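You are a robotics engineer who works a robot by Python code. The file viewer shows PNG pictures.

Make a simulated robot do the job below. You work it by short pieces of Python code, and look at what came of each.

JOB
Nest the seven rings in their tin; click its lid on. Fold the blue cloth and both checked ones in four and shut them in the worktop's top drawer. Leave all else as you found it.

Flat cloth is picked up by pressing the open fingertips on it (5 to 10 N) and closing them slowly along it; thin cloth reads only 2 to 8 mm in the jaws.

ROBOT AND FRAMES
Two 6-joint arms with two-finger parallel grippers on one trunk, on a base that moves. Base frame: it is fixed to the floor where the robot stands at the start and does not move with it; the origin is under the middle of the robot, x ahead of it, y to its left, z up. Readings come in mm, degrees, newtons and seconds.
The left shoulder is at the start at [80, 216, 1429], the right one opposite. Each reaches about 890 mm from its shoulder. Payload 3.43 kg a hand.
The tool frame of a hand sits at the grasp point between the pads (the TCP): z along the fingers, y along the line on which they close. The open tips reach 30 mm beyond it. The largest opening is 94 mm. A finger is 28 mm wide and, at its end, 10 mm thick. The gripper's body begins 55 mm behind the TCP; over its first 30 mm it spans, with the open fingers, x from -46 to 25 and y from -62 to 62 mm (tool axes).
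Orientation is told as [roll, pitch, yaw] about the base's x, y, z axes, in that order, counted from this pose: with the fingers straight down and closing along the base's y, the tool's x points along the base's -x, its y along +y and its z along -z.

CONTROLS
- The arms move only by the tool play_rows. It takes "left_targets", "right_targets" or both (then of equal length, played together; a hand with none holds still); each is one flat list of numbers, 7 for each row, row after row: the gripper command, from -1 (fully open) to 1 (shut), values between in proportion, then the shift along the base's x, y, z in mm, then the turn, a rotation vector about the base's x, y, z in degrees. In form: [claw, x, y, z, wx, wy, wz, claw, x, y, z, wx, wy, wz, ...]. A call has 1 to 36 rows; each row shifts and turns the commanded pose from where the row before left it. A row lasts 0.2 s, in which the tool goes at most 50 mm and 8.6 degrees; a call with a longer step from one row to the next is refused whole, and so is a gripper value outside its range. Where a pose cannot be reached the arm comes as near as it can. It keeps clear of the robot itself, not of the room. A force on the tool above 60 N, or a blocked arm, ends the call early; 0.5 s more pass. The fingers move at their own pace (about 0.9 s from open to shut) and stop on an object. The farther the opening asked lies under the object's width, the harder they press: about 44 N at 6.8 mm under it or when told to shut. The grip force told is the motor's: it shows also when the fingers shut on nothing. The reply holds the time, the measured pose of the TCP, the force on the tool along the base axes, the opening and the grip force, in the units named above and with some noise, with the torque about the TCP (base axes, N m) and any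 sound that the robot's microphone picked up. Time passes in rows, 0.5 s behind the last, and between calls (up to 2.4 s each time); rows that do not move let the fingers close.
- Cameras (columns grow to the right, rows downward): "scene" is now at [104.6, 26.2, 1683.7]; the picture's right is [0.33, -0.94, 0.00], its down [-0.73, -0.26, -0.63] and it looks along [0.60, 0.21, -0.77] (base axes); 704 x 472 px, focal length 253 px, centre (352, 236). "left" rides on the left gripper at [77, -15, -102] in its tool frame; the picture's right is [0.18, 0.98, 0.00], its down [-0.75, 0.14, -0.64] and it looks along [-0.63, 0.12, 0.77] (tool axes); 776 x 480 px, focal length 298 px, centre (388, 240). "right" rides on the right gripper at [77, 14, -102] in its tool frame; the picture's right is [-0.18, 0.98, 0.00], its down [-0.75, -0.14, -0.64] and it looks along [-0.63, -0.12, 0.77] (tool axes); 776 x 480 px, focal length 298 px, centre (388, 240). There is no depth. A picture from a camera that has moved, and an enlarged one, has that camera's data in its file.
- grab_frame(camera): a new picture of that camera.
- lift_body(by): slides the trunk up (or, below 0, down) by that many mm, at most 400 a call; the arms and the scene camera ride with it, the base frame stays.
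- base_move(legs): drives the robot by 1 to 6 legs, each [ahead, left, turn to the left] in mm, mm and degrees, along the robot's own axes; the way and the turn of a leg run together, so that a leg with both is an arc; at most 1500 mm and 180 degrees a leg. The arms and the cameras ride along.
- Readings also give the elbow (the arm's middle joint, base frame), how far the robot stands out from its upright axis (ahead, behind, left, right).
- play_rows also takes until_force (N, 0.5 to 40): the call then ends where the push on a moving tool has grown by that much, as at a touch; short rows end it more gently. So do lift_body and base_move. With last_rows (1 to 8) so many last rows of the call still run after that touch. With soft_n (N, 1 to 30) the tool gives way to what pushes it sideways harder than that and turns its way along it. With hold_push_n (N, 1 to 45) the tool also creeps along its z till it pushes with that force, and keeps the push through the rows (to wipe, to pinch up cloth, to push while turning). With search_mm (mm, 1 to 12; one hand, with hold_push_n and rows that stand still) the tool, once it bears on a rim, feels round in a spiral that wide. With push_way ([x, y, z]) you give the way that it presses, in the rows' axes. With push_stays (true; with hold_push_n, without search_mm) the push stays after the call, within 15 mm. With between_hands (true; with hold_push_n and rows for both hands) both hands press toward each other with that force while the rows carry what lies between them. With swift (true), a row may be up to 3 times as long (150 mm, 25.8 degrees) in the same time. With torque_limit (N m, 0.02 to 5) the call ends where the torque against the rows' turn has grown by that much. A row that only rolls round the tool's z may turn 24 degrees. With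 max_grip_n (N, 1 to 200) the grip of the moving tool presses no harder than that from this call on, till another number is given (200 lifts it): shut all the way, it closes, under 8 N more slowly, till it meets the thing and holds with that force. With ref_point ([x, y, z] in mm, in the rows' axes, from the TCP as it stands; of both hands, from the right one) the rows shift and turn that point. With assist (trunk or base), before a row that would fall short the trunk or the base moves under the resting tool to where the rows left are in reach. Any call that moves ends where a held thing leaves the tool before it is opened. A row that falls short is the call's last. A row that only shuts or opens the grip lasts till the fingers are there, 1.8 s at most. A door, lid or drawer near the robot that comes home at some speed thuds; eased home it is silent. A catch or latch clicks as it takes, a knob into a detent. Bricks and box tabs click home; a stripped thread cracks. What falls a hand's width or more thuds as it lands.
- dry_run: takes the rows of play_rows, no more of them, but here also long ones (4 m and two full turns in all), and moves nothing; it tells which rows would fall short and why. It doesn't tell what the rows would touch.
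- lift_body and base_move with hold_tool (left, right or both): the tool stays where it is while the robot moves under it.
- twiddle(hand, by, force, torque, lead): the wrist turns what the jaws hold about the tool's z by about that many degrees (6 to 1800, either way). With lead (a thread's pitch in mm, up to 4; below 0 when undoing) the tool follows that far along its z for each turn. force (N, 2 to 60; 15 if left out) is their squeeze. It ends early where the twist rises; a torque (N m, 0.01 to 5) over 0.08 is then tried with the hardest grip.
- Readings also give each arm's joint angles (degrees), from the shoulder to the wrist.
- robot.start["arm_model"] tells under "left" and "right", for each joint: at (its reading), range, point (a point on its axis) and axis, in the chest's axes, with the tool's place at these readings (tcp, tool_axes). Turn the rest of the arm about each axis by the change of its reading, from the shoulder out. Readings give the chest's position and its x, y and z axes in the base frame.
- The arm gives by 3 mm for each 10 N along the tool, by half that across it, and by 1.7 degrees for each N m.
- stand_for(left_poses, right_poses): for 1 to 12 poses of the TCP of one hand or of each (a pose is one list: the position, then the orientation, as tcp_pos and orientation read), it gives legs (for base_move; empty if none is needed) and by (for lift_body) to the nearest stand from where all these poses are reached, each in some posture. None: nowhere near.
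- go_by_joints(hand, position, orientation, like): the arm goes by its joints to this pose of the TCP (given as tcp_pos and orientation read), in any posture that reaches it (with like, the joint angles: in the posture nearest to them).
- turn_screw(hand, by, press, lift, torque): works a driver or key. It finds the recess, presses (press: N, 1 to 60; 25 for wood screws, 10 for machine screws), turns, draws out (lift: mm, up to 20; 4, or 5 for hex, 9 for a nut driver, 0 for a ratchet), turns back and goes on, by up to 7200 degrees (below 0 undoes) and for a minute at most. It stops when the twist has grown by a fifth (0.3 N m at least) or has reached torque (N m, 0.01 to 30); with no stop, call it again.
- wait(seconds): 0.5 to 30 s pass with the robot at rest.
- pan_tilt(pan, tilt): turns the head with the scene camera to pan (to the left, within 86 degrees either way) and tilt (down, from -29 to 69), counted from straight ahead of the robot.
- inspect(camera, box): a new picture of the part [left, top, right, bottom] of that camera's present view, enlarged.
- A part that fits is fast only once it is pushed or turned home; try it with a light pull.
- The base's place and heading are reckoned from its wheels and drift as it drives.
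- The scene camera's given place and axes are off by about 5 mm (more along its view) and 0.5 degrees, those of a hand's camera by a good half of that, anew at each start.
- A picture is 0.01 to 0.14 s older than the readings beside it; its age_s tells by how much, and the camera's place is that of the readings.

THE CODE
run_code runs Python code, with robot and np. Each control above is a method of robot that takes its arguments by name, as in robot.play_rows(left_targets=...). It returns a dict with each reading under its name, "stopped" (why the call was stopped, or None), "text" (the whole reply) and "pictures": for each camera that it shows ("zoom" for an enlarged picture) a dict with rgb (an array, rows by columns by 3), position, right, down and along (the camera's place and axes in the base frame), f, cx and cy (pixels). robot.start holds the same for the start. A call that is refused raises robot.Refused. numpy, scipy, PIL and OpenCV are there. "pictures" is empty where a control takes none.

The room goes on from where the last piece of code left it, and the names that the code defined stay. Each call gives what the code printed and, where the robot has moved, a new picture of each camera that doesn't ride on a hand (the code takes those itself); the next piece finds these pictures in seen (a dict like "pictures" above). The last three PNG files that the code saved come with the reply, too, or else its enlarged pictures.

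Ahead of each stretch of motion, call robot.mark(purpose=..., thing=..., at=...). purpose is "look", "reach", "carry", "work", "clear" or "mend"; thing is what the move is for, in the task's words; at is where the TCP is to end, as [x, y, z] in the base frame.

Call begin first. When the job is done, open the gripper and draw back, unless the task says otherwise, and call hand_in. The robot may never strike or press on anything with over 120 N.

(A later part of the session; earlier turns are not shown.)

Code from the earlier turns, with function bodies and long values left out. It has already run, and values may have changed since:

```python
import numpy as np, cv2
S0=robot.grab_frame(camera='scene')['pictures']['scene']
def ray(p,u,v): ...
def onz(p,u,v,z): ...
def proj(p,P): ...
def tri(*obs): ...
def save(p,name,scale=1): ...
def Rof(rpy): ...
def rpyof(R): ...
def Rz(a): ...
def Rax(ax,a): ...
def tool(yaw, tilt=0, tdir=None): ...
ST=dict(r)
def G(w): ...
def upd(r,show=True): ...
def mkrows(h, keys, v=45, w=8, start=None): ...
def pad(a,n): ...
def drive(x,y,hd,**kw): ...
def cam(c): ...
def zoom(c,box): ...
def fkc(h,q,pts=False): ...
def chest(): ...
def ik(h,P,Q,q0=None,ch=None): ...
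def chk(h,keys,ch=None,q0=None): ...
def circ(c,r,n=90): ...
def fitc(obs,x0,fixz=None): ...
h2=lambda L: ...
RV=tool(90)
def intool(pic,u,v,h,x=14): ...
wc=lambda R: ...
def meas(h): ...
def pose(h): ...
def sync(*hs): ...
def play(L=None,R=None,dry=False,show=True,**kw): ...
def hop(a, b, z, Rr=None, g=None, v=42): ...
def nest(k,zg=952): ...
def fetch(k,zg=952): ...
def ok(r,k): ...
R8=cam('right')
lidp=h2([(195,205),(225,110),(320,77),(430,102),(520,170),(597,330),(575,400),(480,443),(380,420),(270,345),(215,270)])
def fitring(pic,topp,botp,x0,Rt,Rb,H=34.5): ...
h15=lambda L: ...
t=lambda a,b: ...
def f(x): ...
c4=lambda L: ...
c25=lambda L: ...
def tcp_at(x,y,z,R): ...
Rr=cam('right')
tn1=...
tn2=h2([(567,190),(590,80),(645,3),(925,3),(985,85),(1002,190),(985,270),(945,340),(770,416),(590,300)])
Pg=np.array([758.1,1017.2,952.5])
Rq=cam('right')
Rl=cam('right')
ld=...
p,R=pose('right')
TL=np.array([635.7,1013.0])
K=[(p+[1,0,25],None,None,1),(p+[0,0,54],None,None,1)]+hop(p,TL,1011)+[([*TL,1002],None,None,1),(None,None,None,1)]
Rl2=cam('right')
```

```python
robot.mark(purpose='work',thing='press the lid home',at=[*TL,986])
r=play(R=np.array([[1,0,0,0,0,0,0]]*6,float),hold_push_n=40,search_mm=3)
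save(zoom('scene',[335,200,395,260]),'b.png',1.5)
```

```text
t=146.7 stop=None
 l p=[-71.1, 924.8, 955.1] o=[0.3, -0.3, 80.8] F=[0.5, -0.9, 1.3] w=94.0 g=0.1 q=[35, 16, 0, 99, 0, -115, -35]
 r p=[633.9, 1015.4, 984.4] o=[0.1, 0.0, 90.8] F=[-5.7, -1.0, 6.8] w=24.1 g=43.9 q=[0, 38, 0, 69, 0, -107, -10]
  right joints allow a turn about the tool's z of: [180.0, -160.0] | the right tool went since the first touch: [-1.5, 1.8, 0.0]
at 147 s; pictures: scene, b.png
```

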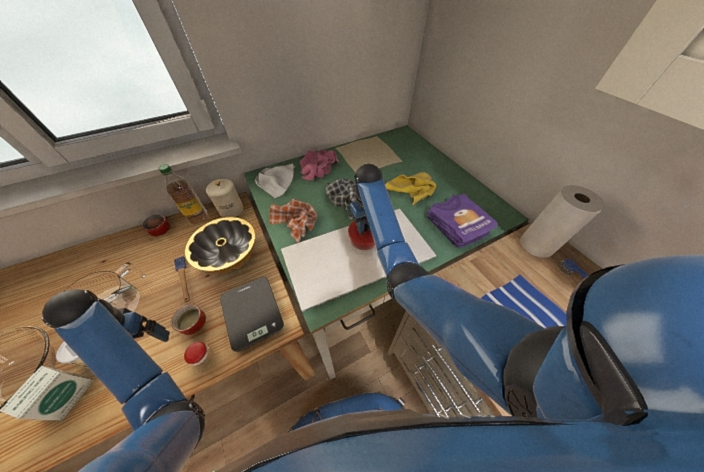

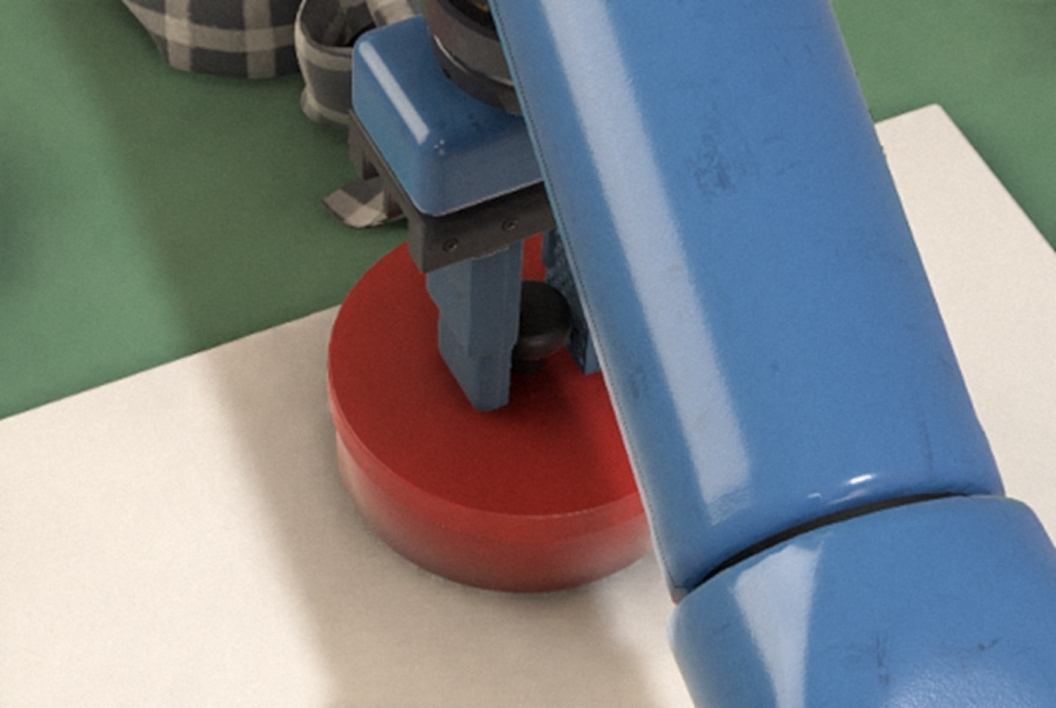

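```python
rows=np.array([[1,1.2,-1.5,0,0,0,0]]+[[1,0,0,0,0,0,0]]*8,float)
r=play(R=rows,hold_push_n=42)
print(r['text'])
save(zoom('scene',[335,200,395,260]),'b.png',1.5)
```

```text
t=148.8 stop=None
 l p=[-72.0, 921.9, 955.9] o=[0.2, -0.5, 80.7] F=[0.3, 0.6, 0.6] w=94.0 g=0.0 q=[35, 16, 0, 99, 0, -115, -35]
 r p=[633.7, 1015.0, 983.2] o=[0.1, -0.8, 90.7] F=[-8.2, -0.5, 39.3] w=24.1 g=44.2 q=[0, 38, 0, 68, 0, -106, -10]
  right joints allow a turn about the tool's z of: [180.0, -160.0] | heard: snap
time: 148.8
left_tcp_pos: [-72.0, 921.9, 955.9]
left_orientation: [0.2, -0.5, 80.7]
left_wrist_force: [0.3, 0.6, 0.6]
left_mean force: [0.27, 0.53, 0.68]
left_ft_torque: [0.02, 0.19, -0.16]
left_width: 94.0
left_grasp_force: 0.0
left_joint angles: [34.9, 16.5, 0.0, 99.0, -0.2, -115.0, -35.0]
left_elbow: [63.0, 651.1, 1057.0]
right_tcp_pos: [633.7, 1015.0, 983.2]
right_orientation: [0.1, -0.8, 90.7]
right_wrist_force: [-8.2, -0.5, 39.3]
right_mean force: [-8.39, 0.14, 37.06]
right_ft_torque: [-0.2, 0.16, -0.13]
right_width: 24.1
right_grasp_force: 44.2
right_joint angles: [-0.2, 37.9, 0.0, 68.4, 0.4, -105.9, -9.7]
right_elbow: [588.0, 705.0, 1131.0]
right joints allow a turn about the tool's z of: [180.0, -160.0]
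trunk travel left (down, up): [-726.0, 114.0]
robot x, y, heading: [324.4, 410.2, 80.7]
stands out: [690.0, 380.0, 530.0, 350.0]
chest position: [318.0, 407.5, 1394.1]
chest axes: [[0.1619, 0.9868, 0.0046], [-0.9868, 0.162, -0.0028], [-0.0036, -0.0041, 1.0]]
head pan, tilt: [-15.0, 52.1]
heard: snap
at 149 s; pictures: scene, b.png
```

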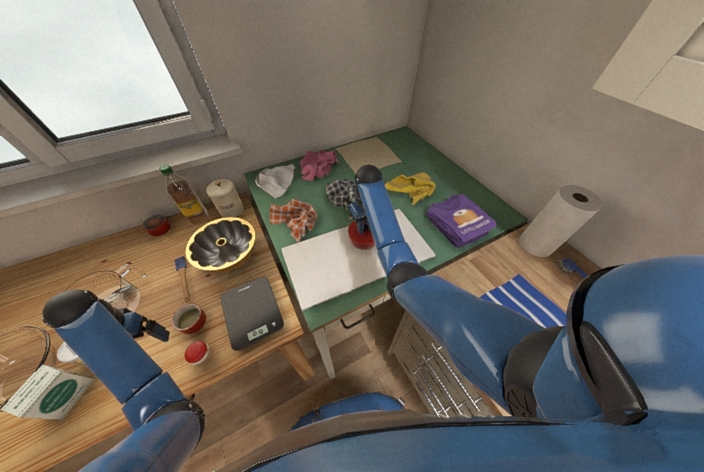

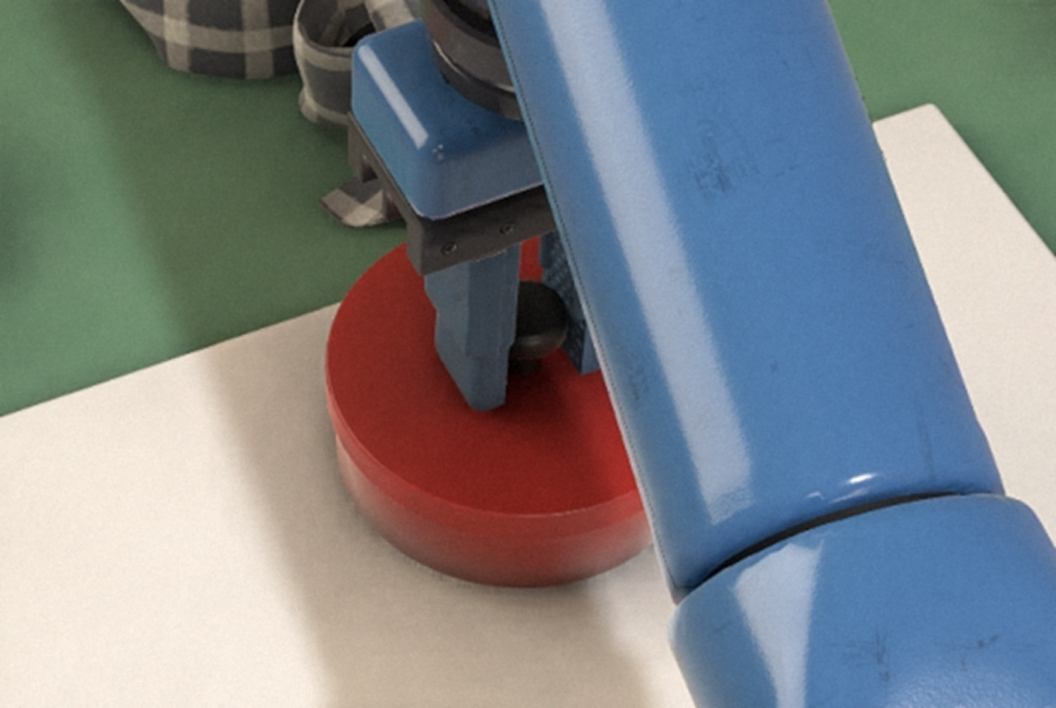

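```python
robot.mark(purpose='work',thing='light pull on the lid',at=[634,1015,993])
r=play(R=np.array([[1,0,0,6,0,0,0]]*3+[[1,0,0,0,0,0,0]]*2,float)); sync()
save(zoom('scene',[335,200,395,260]),'b.png',1.5)
```

```text
t=149.9 stop=None
 l p=[-70.8, 925.1, 955.4] o=[0.3, -0.3, 80.7] F=[-0.7, -0.3, 0.7] w=94.0 g=0.1 q=[35, 16, 0, 99, 0, -115, -35]
 r p=[634.4, 1014.8, 983.3] o=[0.1, -0.5, 90.9] F=[-8.3, 4.0, 8.9] w=24.1 g=43.9 q=[0, 37, 0, 70, 0, -107, -10]
  right joints allow a turn about the tool's z of: [180.0, -160.0]
at 150 s; pictures: scene, b.png
```

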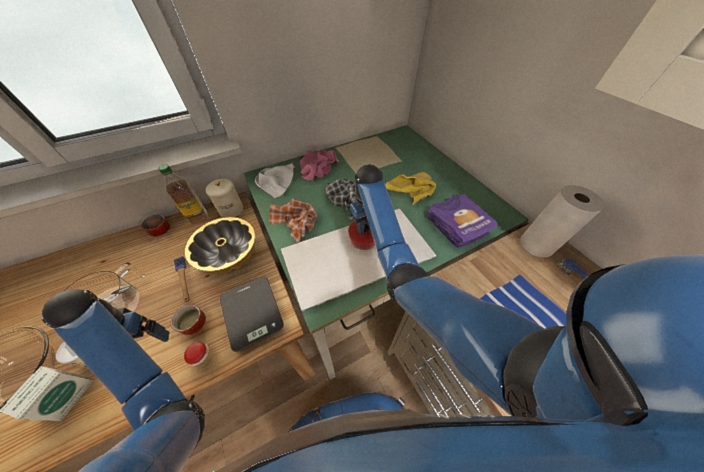

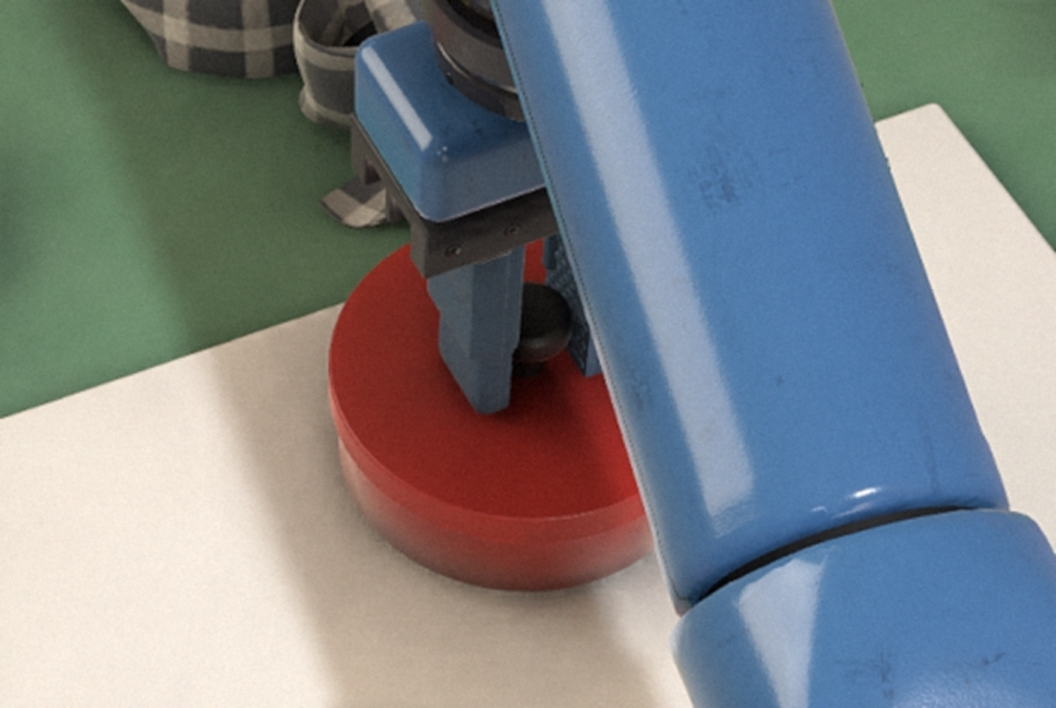

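```python
upd(robot.lift_body(by=40)); sync()
save(zoom('scene',[335,200,405,270]),'b.png',1.5)
```

```text
t=151.0 stop=None
 l p=[-68.6, 926.3, 995.1] o=[0.4, -0.1, 80.7] F=[-1.1, -0.8, 1.5] w=94.0 g=0.1 q=[35, 16, 0, 99, 0, -115, -35]
 r p=[639.7, 1013.6, 1017.7] o=[-0.1, 0.1, 90.7] F=[-0.9, -0.9, -6.7] w=24.1 g=43.3 q=[0, 37, 0, 70, 0, -107, -10]
at 151 s; pictures: scene, b.png
```

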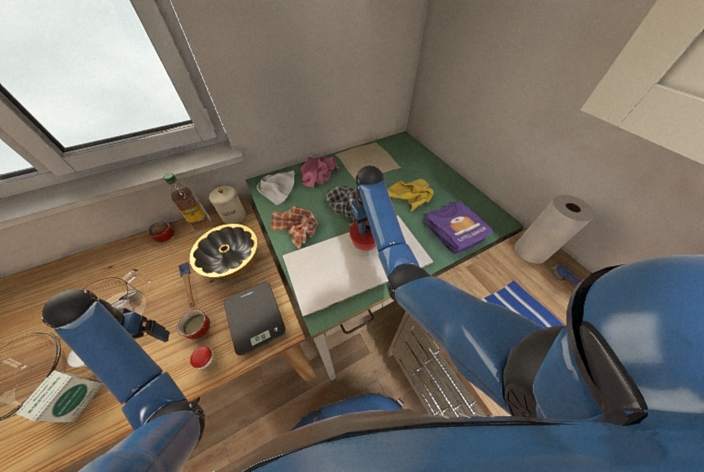

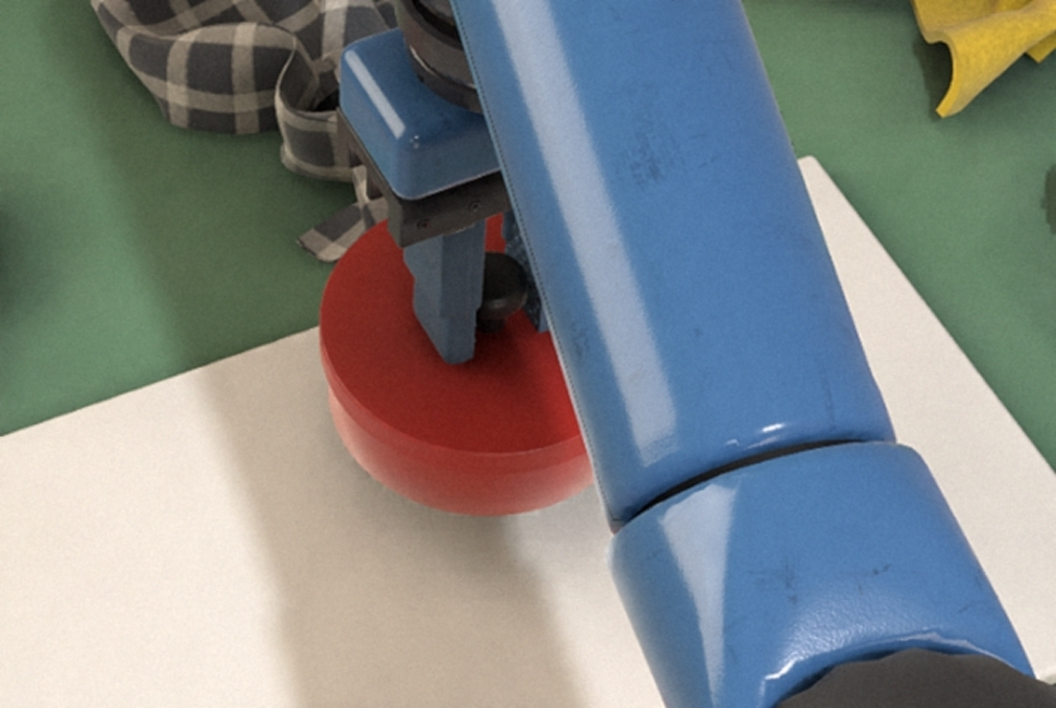

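```python
K=[([634,1002,1010],RV,None,1),([618,974,1000],RV,None,1),([600,942,992],RV,None,1),([588,920,989],RV,None,1),([584,912,987],RV,None,1),([584,912,982.5],RV,None,2),(None,None,None,1)]
chk('right',K)
robot.mark(purpose='carry',thing='closed tin back to its place',at=[584,912,983])
play(R=K)
```

```text
r [634, 1002, 1010] q [0, 35, 0, 73, 0, -107, -9] err 0.0 margin 8
r [618, 974, 1000] q [-2, 29, 0, 80, 0, -109, -8] err 0.0 margin 6
r [600, 942, 992] q [-3, 23, 0, 88, 0, -111, -6] err 0.0 margin 4
r [588, 920, 989] q [-4, 20, 0, 93, 0, -113, -5] err 0.0 margin 2
r [584, 912, 987] q [-5, 18, 0, 95, 0, -113, -4] err 0.0 margin 2
r [584, 912, 982] q [-5, 18, 0, 94, 0, -112, -4] err 0.0 margin 3
r [584, 912, 982] q [-5, 18, 0, 94, 0, -112, -4] err 0.0 margin 3
t=153.1 stop=None
 l p=[-68.5, 925.6, 995.6] o=[0.4, -0.2, 80.7] F=[-0.7, 0.6, 1.2] w=94.0 g=0.1 q=[35, 16, 0, 99, 0, -115, -35]
 r p=[583.8, 911.4, 983.3] o=[0.0, 0.0, 89.8] F=[0.4, 0.0, -5.3] w=24.1 g=44.1 q=[-5, 18, 0, 94, 0, -112, -4]
  right joints allow a turn about the tool's z of: [170.0, -160.0]
at 153 s; pictures: scene
```

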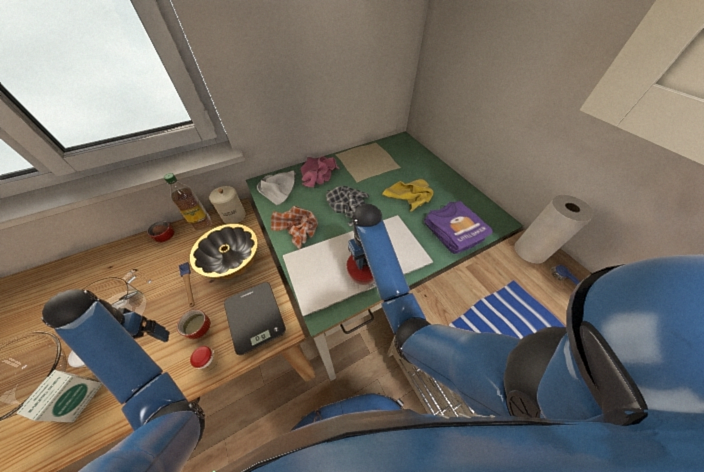

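```python
def rf(f,l,z):
    x,y,h=ST['robot x, y, heading']; return np.array([x,y,0])+Rz(h)@np.array([f,l,z],float)
hd=ST['robot x, y, heading'][2]
p,R=pose('right')
play(R=[(p-[0,0,2.5],None,None,1),(None,None,None,1),(None,None,G(55),2)],max_grip_n=200)
p,R=pose('right')
robot.mark(purpose='clear',thing='tin; turn to the blue cloth',at=rf(470,-330,1080).tolist())
KR=[(p+[0,0,14],tool(90,5),None,1),(p+[4,-2,48],tool(89,13),None,1),(rf(470,-330,1085),tool(hd,30),G(50),5)]
pl,Rl_=pose('left')
KL=[(rf(500,340,1095),tool(hd,30),G(50),7)]
chk('right',KR); chk('left',KL)
play(L=KL,R=KR,dry=True)
```

```text
t=154.3 stop=None
 l p=[-68.6, 924.8, 995.6] o=[0.4, -0.2, 80.7] F=[-0.9, 0.3, 1.0] w=94.0 g=0.2 q=[35, 16, 0, 99, 0, -115, -35]
 r p=[584.5, 910.8, 983.3] o=[0.0, -0.1, 89.9] F=[2.6, -0.6, 4.1] w=54.7 g=0.0 q=[-5, 18, 0, 94, 0, -112, -4]
  right joints allow a turn about the tool's z of: [170.0, -160.0]
r [584, 912, 994] q [-5, 16, 0, 99, 0, -110, -4] err 0.0 margin 5
r [588, 910, 1028] q [-4, 14, 0, 109, 1, -109, -4] err 0.0 margin 6
r [726, 821, 1085] q [22, 2, 0, 131, 11, -105, -17] err 0.0 margin 10
l [70, 959, 1095] q [21, 7, 0, 126, 11, -105, -16] err 0.0 margin 10
7 rows: every row is in reach
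at 154 s; pictures: scene
```

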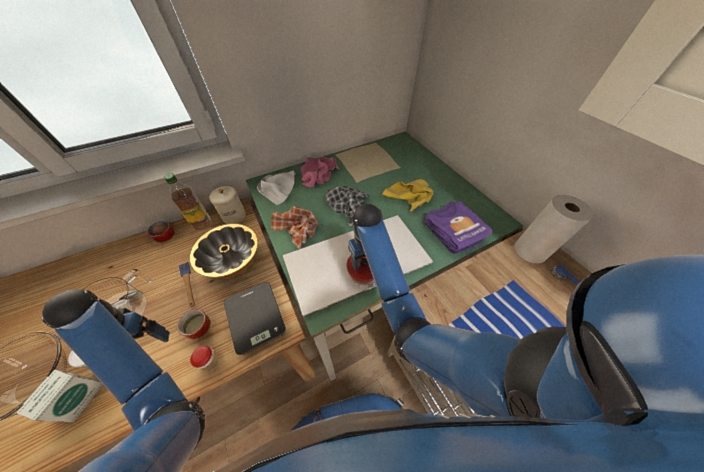

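```python
play(L=KL,R=KR)
ZO=zoom('scene',[262,195,332,255]); ZG=zoom('scene',[312,172,382,228]); ZTin=zoom('scene',[330,240,400,300])
save(ZO,'a.png',2); save(ZG,'b.png',2); save(ZTin,'c.png',1)
RA=cam('right'); LA=cam('left')
```

```text
t=156.2 stop=None
 l p=[70.5, 957.4, 1096.3] o=[-0.3, -30.3, 80.8] F=[-1.9, -1.8, 0.1] w=50.0 g=0.0 q=[21, 7, 0, 127, 11, -105, -16]
 r p=[726.1, 818.7, 1086.0] o=[-0.1, -30.3, 80.9] F=[-0.7, -0.3, 0.7] w=50.2 g=0.1 q=[22, 2, 0, 131, 11, -105, -17]
  left joints allow a turn about the tool's z of: [150.0, -180.0] | right joints allow a turn about the tool's z of: [180.0, -150.0]
at 156 s; pictures: scene, a.png, b.png, c.png
```

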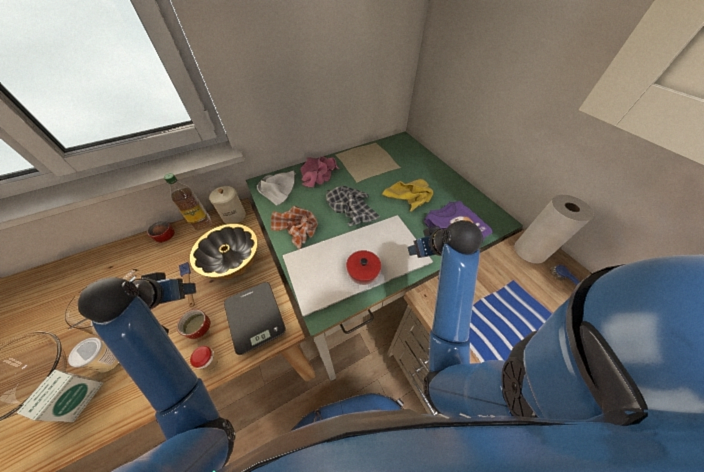

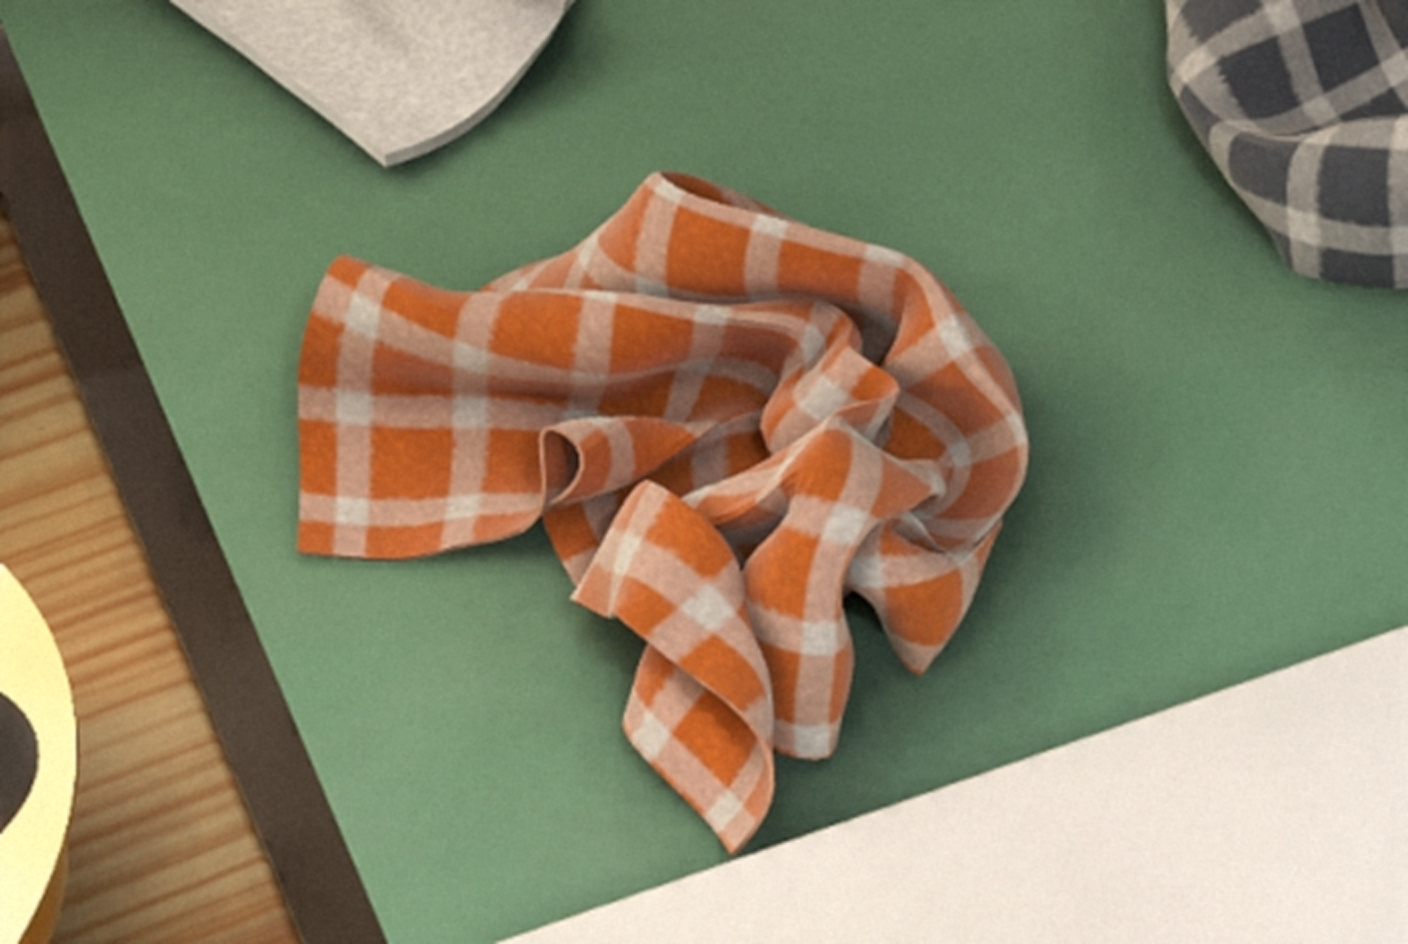

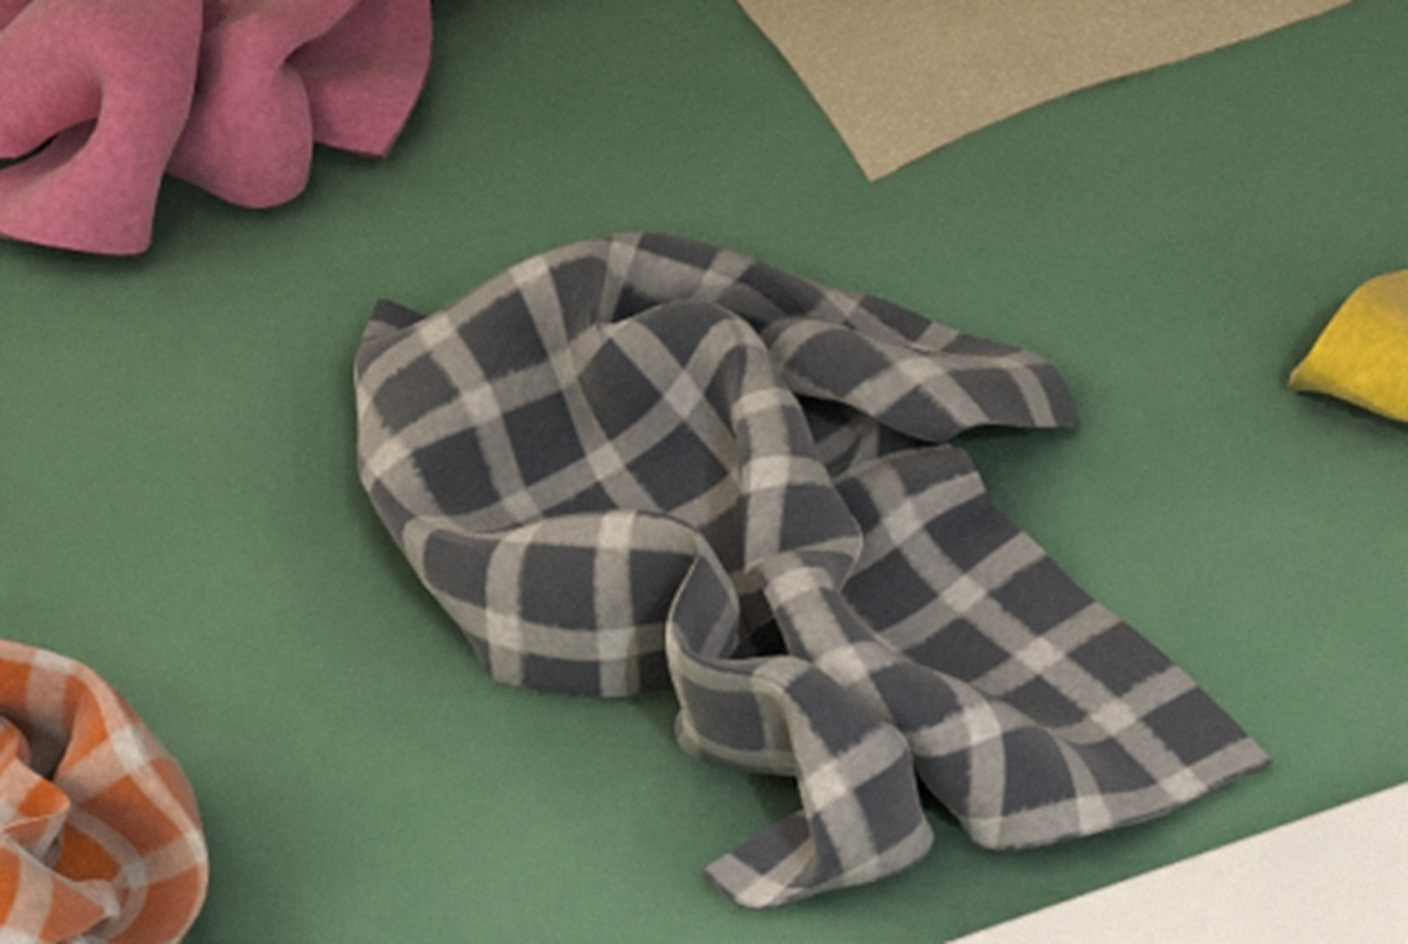

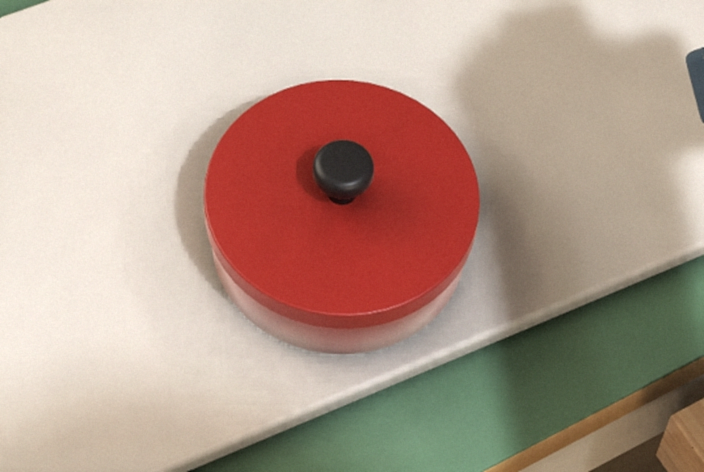

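```python
print('grey',[onz(ZG,u/2,v/2,z).round() for u,v,z in [(1270,763,893),(705,872,895),(1078,428,900),(378,300,893)]])
print('orange',[onz(ZO,u/2,v/2,z).round() for u,v,z in [(298,553,893),(572,598,910),(733,853,893),(922,672,893)]])
robot.mark(purpose='reach',thing='blue cloth',at=[900,500,1090])
drive(305,430,5); sync()
upd(robot.pan_tilt(pan=4,tilt=55),False)
ZB1=zoom('scene',[230,130,480,298]); save(ZB1,'a.png',2)
```

```text
grey [array([ 765., 1118.,  893.]), array([ 621., 1142.,  895.]), array([ 772., 1239.,  900.]), array([ 623., 1370.,  893.])]
orange [array([ 328., 1238.,  893.]), array([ 388., 1180.,  910.]), array([ 402., 1101.,  893.]), array([ 462., 1135.,  893.])]
leg [-0.81525666 29.83266487] -75.7
t=159.8 stop=None
 l p=[769.2, 810.9, 1095.4] o=[-0.2, -30.2, 4.9] F=[-0.9, 0.1, 2.0] w=50.0 g=0.1 q=[21, 7, 0, 127, 11, -105, -16]
 r p=[796.3, 141.5, 1085.8] o=[0.0, -30.1, 5.0] F=[-0.4, -0.9, 0.4] w=50.2 g=0.2 q=[22, 2, 0, 131, 11, -105, -17]
[304.1, 432.9, 5.2] [520.0, 360.0, 390.0, 380.0]
at 161 s; pictures: scene, a.png
```

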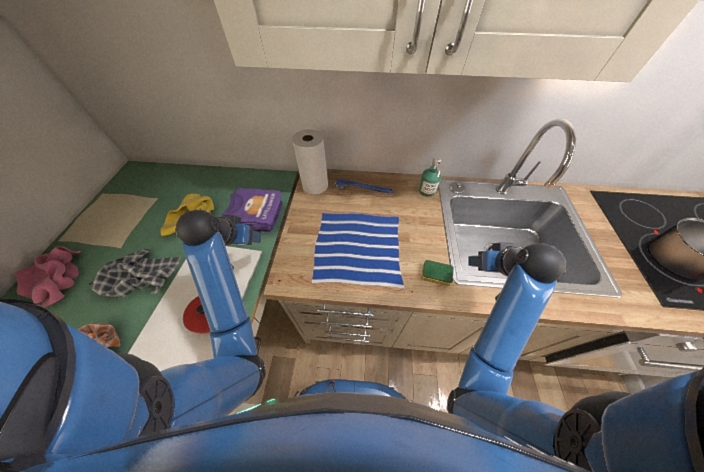

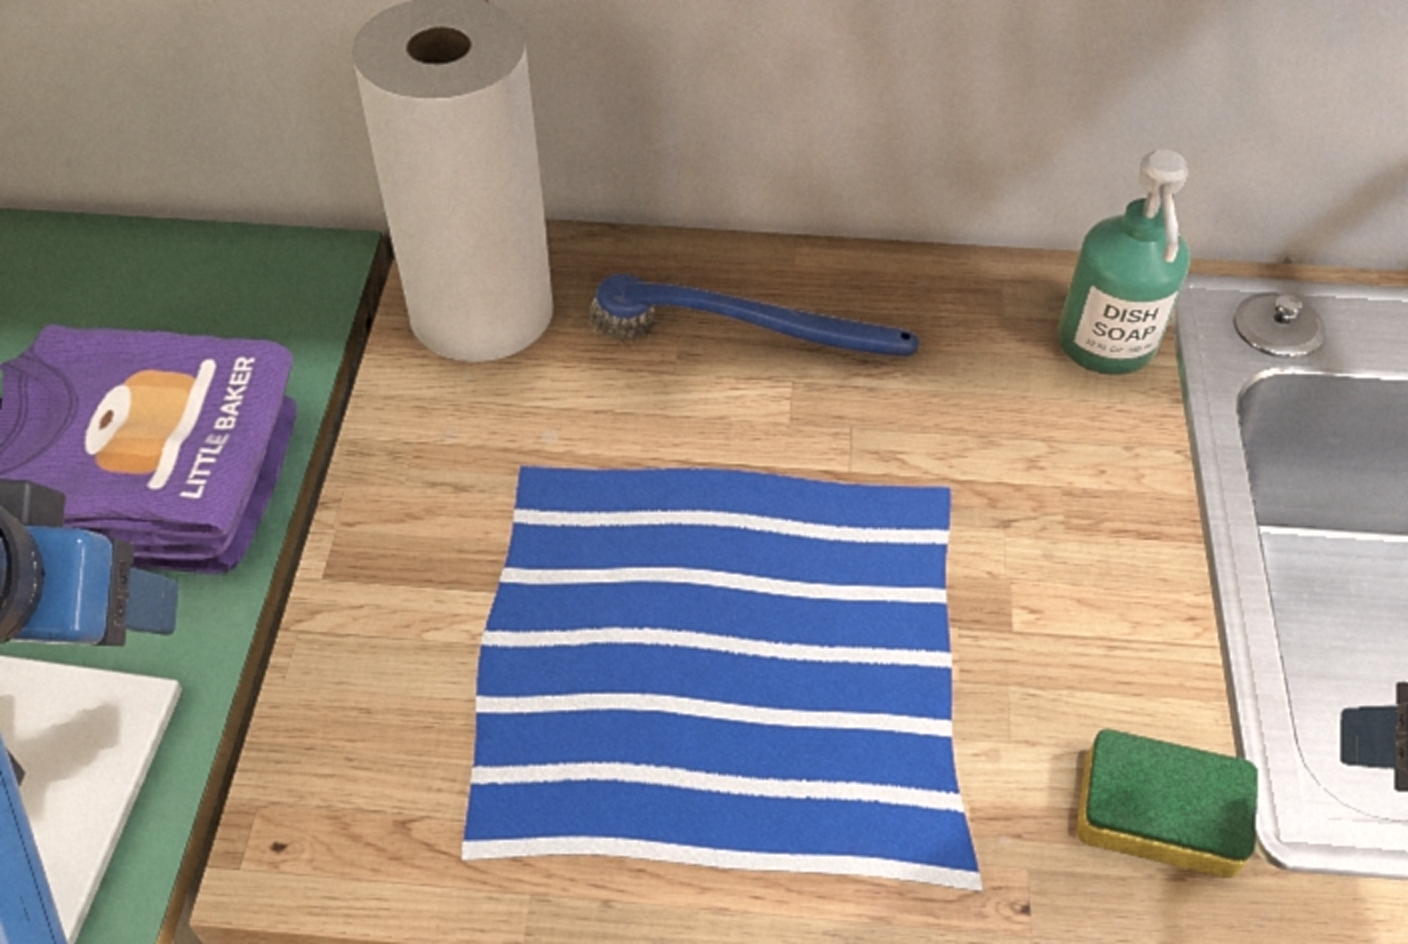

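```python
LB=cam('left'); RB=cam('right')
def ortho(pic,z,x0,x1,y0,y1,s=2,grid=50,marks=()):
    # top view: x up, y to the left
    xs=np.arange(x1,x0,-1/s); ys=np.arange(y1,y0,-1/s); X,Y=np.meshgrid(xs,ys,indexing='ij')
    uv=proj(pic,np.stack([X,Y,np.full_like(X,z)],-1)).astype(np.float32)
    im=cv2.remap(pic['rgb'],uv[...,0]-.5,uv[...,1]-.5,cv2.INTER_CUBIC)
    for gx in range(int(np.ceil(x0/grid))*grid,int(x1)+1,grid):
        for gy in range(int(np.ceil(y0/grid))*grid,int(y1)+1,grid):
            cv2.drawMarker(im,(int((y1-gy)*s),int((x1-gx)*s)),(0,0,0),cv2.MARKER_CROSS,7,1)
        cv2.putText(im,str(gx),(2,int((x1-gx)*s)+4),0,.45,(255,255,0),1)
    for gy in range(int(np.ceil(y0/grid))*grid,int(y1)+1,grid): cv2.putText(im,str(gy),(int((y1-gy)*s)-14,12),0,.45,(255,255,0),1)
    for m in marks: cv2.circle(im,(int((y1-m[1])*s),int((x1-m[0])*s)),4,(255,0,0),-1)
    return im
save(np.vstack([LB['rgb'],RB['rgb']]),'a.png',1.3)
ZD=zoom('scene',[255,265,455,375]); save(ZD,'b.png',1.5)
save(ortho(ZB1,905,680,1250,180,820,1.5),'c.png')
```

```text
at 161 s; pictures: a.png, b.png, c.png
```

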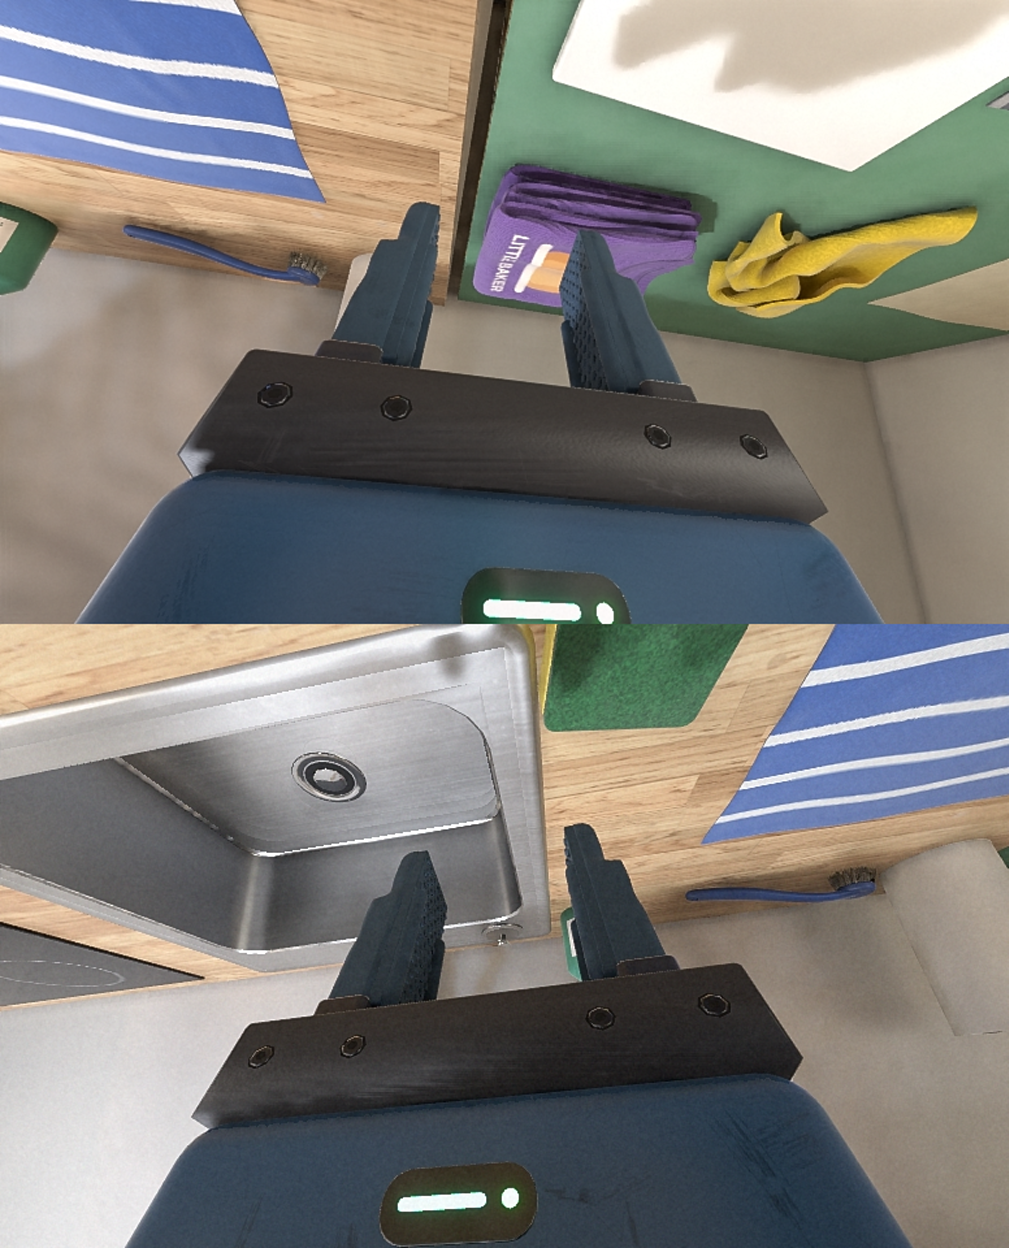

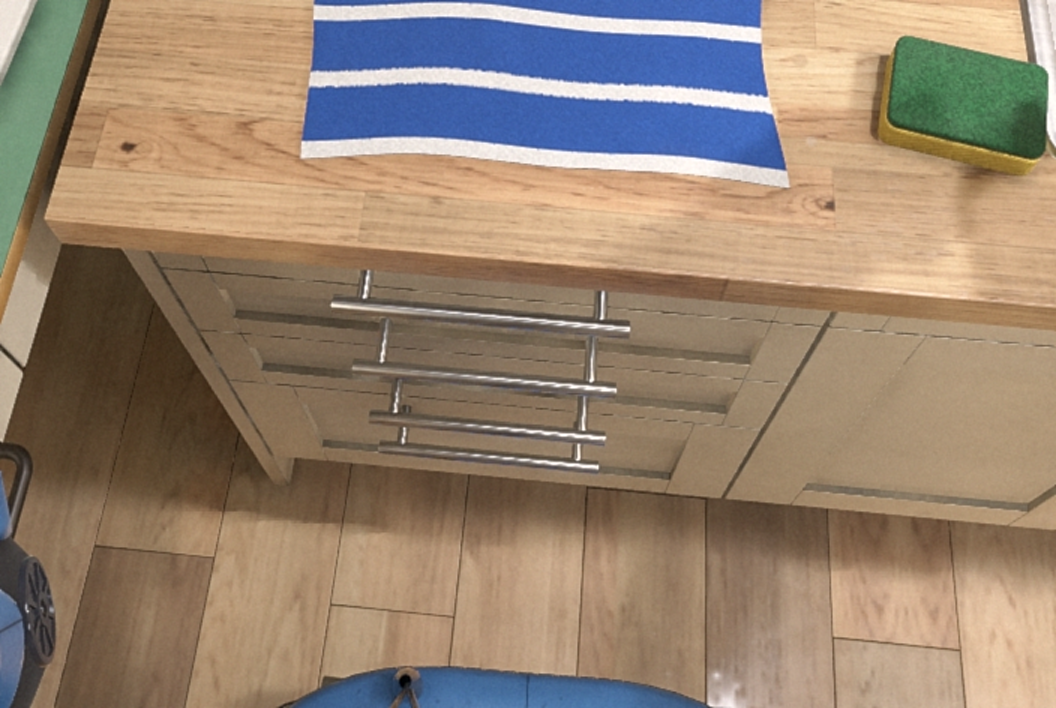

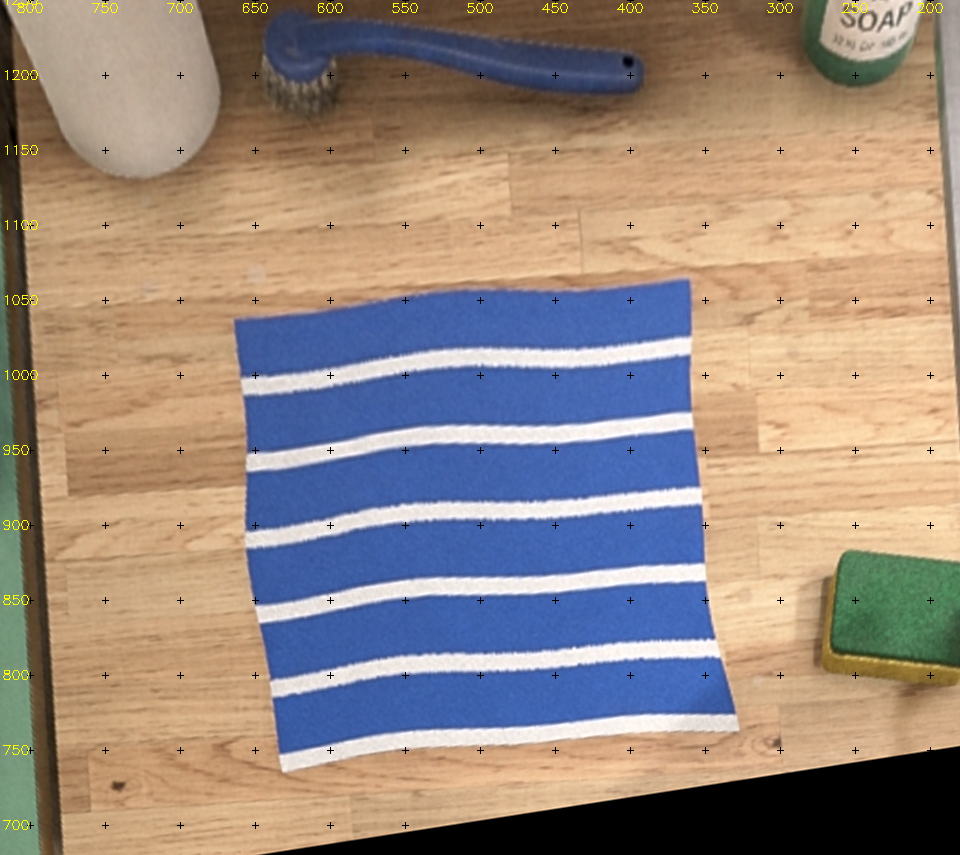

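```python
print('far left',tri((ZB1,521/2,466/2),(LB,326/1.3,202/1.3)))
print('far right',tri((ZB1,949/2,488/2),(RB,702/1.3,(843-624)/1.3)))
print('brush end',tri((ZB1,917/2,345/2),(LB,124/1.3,231/1.3),(RB,686/1.3,(895-624)/1.3)))
print('board corner',tri((ZB1,180/2,682/2),(LB,553/1.3,78/1.3)))
print('edge',[onz(ZD,u/1.5,v/1.5,905).round() for u,v in [(47,219),(360,243),(730,278),(1050,298)]])
print('handle',[onz(ZD,u/1.5,v/1.5,789).round() for u,v in [(331,303),(630,328),(367,271),(602,292)]])
print('fronts',[onz(ZD,u/1.5,v/1.5,720).round() for u,v in [(163,267),(820,323)]])
print('base',[onz(ZD,u/1.5,v/1.5,z).round() for u,v in [(530,673),(405,668)] for z in (200,300)])
SC=seen['scene']
print('cabinet',[onz(SC,u,v,z).round() for u,v in [(233,66),(430,74)] for z in (1400,1450,1500)], tri((SC,233,66),(S0,222,37)),tri((SC,627,81),(S0,468,56)))
```

```text
far left (array([1035.74503873,  664.72771632,  911.09681707]), [array([-1.2, -2. ]), array([-1.3, -2.3])])
far right (array([1062.54154062,  360.90451018,  908.03179056]), [array([ 0.6, -0.7]), array([ 0.5, -0.8])])
brush end (array([1196.94620666,  391.94872847,  914.30564881]), [array([ 0.9, -2.5]), array([-0.5, -3.9]), array([1.3, 1.3])])
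board corner (array([827.97422647, 840.4368792 , 909.98066168]), [array([-1.1, -2.4]), array([-0.9, -4.5])])
edge [array([673., 775., 905.]), array([687., 583., 905.]), array([700., 360., 905.]), array([717., 173., 905.])]
handle [array([685., 613., 789.]), array([699., 411., 789.]), array([710., 594., 789.]), array([720., 433., 789.])]
fronts [array([713., 756., 720.]), array([746., 273., 720.])]
base [array([543., 450., 200.]), array([534., 450., 300.]), array([529., 570., 200.]), array([521., 562., 300.])]
cabinet [array([1082.,  861., 1400.]), array([ 963.,  788., 1450.]), array([ 843.,  714., 1500.]), array([1114.,  361., 1400.]), array([ 989.,  376., 1450.]), array([ 864.,  391., 1500.])] (array([ 952.24002319,  781.86756689, 1453.2379452 ]), [array([-0.2,  0.6]), array([ 0.1, -0.4])]) (array([1014.52115293,   -3.57273009, 1452.11590481]), [array([ 0.5, -0.6]), array([-0.2,  0.4])])
at 161 s; pictures: none, as the robot has not moved
```

```python
ZW=909.
def at_corner(x,y,z,R,side=1): return np.array([x,y,z],float)-R@np.array([13*side,0,30])
RN=tool(6,35); RF_=tool(6,28)
PN=at_corner(768,481,ZW+8,RN); PF=at_corner(1029,508.5,ZW+8,RF_)
KL=[(PF+[-60,40,90],RF_,G(50),7),(PF+[-5,3,25],RF_,None,2),(PF,RF_,None,2)]
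KR=[(PN+[0,-40,90],RN,G(50),7),(PN+[0,-3,25],RN,None,2),(PN,RN,None,2)]
print(PN,PF)
ex=[([0,0,150],4),([-10,-10,165],1),([-25,-160,10],6)]
KL2=KL+[(PF+d,None,None,n) for d,n in ex]; KR2=KR+[(PN+d,None,None,n) for d,n in ex]
chk('left',KL2); chk('right',KR2)
play(L=KL2,R=KR2,dry=True)
def segd(a,b,c,d):
    t=np.linspace(0,1,25)[:,None]; A=a+(b-a)*t; B=c+(d-c)*t; return np.linalg.norm(A[:,None]-B[None],axis=2).min()
def armpts(h,P,R):
    q,e,m=ik(h,P,R); c,A=chest(); p,Q,o=fkc(h,q,True); return [c+A@x for x in (o[1],o[3],o[5],p)],e,m
def gap(PL,RL,PR,RR):
    a,e1,m1=armpts('left',PL,RL); b,e2,m2=armpts('right',PR,RR)
    return round(min(segd(a[i],a[i+1],b[j],b[j+1]) for i in range(3) for j in range(3))),round(e1,1),round(m1),round(e2,1),round(m2)
for d in([0,0,0],[0,0,160],[-25,-160,10]): print(gap(PF+d,RF_,PN+d,RN))
```

```text
[761.47761063 480.31446925 949.031055  ] [1026.40844682  508.22761679  949.5915581 ]
l [966, 548, 1040] q [-18, 29, 0, 82, -9, -85, 18] err 0.0 margin 30
l [1021, 511, 975] q [-20, 40, 0, 52, -11, -66, 23] err 0.0 margin 49
l [1026, 508, 950] q [-20, 43, 0, 42, -11, -59, 25] err 0.0 margin 40
l [1026, 508, 1100] q [-20, 44, 0, 68, -10, -85, 20] err 0.0 margin 30
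l [1016, 498, 1115] q [-21, 43, 0, 71, -10, -89, 20] err 0.0 margin 26
l [1001, 348, 960] q [-35, 59, 0, 12, -21, -49, 47] err 5.9 margin 10
r [761, 440, 1039] q [-35, -1, 0, 123, -19, -92, 28] err 0.0 margin 23
r [761, 477, 974] q [-40, -1, 0, 110, -21, -81, 37] err 0.0 margin 34
r [761, 480, 949] q [-40, -1, 0, 106, -22, -77, 39] err 0.0 margin 38
r [761, 480, 1099] q [-40, 8, 0, 125, -22, -103, 29] err 0.0 margin 12
r [751, 470, 1114] q [-40, 7, 0, 129, -22, -106, 27] err 0.0 margin 9
r [736, 320, 959] q [-16, -19, 0, 124, -9, -71, 15] err 0.0 margin 23
22 rows: left hand would fall short: row 22 (row 22: the arm is stretched; short by 12.0 mm and 0.0 degrees; the last pose is in reach with the trunk moved by -50.0 mm; with assist the robot looks for a place from which the rows are in reach)
right hand would fall short: row 14, 15 (row 14: the arm would meet the other arm; short by 15.0 mm and 0.0 degrees; another posture of the arm reaches the last pose; with assist the robot looks for a place from which the rows are in reach)
(124, np.float64(0.0), 40, np.float64(0.0), 38)
(89, np.float64(0.0), 28, np.float64(0.0), 10)
(203, np.float64(5.9), 10, np.float64(0.0), 23)
at 161 s; pictures: scene
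```

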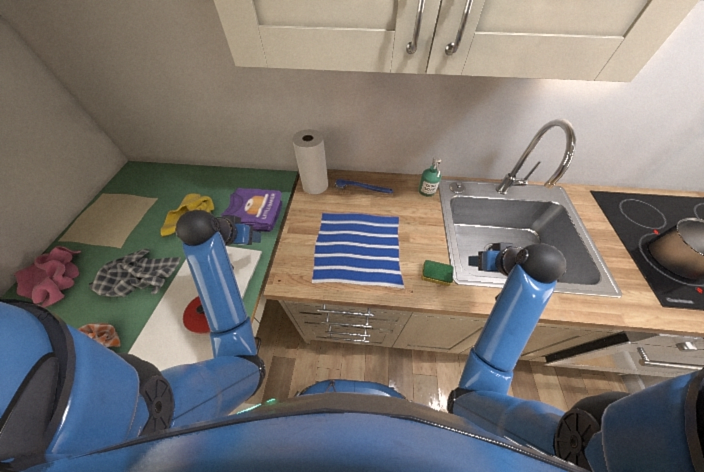

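```python
def tipmove(P0,R0_,d,Rn):
    # move the fingertip point by d while turning the hand to Rn
    return P0+R0_@np.array([4,0,24.])+np.array(d,float)-Rn@np.array([4,0,24.])
u6=[np.cos(np.radians(6)),np.sin(np.radians(6)),0]
def foldkeys(P0,R0_,rollmax,ex):
    K=[]
    for d,fr,n in ex:
        Rn=Rax(u6,rollmax*fr)@R0_; K.append((tipmove(P0,R0_,d,Rn),Rn,None,n))
    return K
ex=[([-5,0,60],.3,2),([-20,10,140],.8,3),([-32,25,160],1,1),([-33,10,152],1,1),([-28,-40,95],1,2),([-24,-90,45],1,2),([-21,-135,10],1,3)]
KLf=foldkeys(PF-[0,0,8],RF_,8,ex); KRf=foldkeys(PN-[0,0,8],RN,25,ex)
for a,b in zip(KLf,KRf): print(a[0].round(),b[0].round(),gap(a[0],a[1],b[0],b[1]))
play(L=KL+KLf,R=KR+KRf,dry=True)
```

```text
[1022.  507. 1002.] [ 757.  477. 1001.] (122, np.float64(0.0), 44, np.float64(0.0), 30)
[1007.  516. 1081.] [ 742.  483. 1080.] (113, np.float64(0.0), 28, np.float64(0.0), 17)
[ 995.  530. 1101.] [ 730.  496. 1099.] (104, np.float64(0.0), 23, np.float64(0.0), 14)
[ 994.  515. 1093.] [ 729.  481. 1091.] (112, np.float64(0.0), 24, np.float64(0.0), 13)
[ 999.  465. 1036.] [ 734.  431. 1034.] (151, np.float64(0.0), 35, np.float64(0.0), 17)
[1003.  415.  986.] [738. 381. 984.] (193, np.float64(0.0), 37, np.float64(0.0), 22)
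[1006.  370.  951.] [741. 336. 949.] (224, np.float64(14.2), 10, np.float64(0.0), 27)
25 rows: left hand would fall short: row 24, 25 (row 24: the arm is stretched; short by 10.0 mm and 0.0 degrees; the last pose is in reach with the trunk moved by -50.0 mm; with assist the robot looks for a place from which the rows are in reach)
right hand would fall short: row 17 (row 17: the arm would meet the other arm; short by 14.0 mm and 3.0 degrees; another posture of the arm reaches the last pose; with assist the robot looks for a place from which the rows are in reach)
at 161 s; pictures: scene
```

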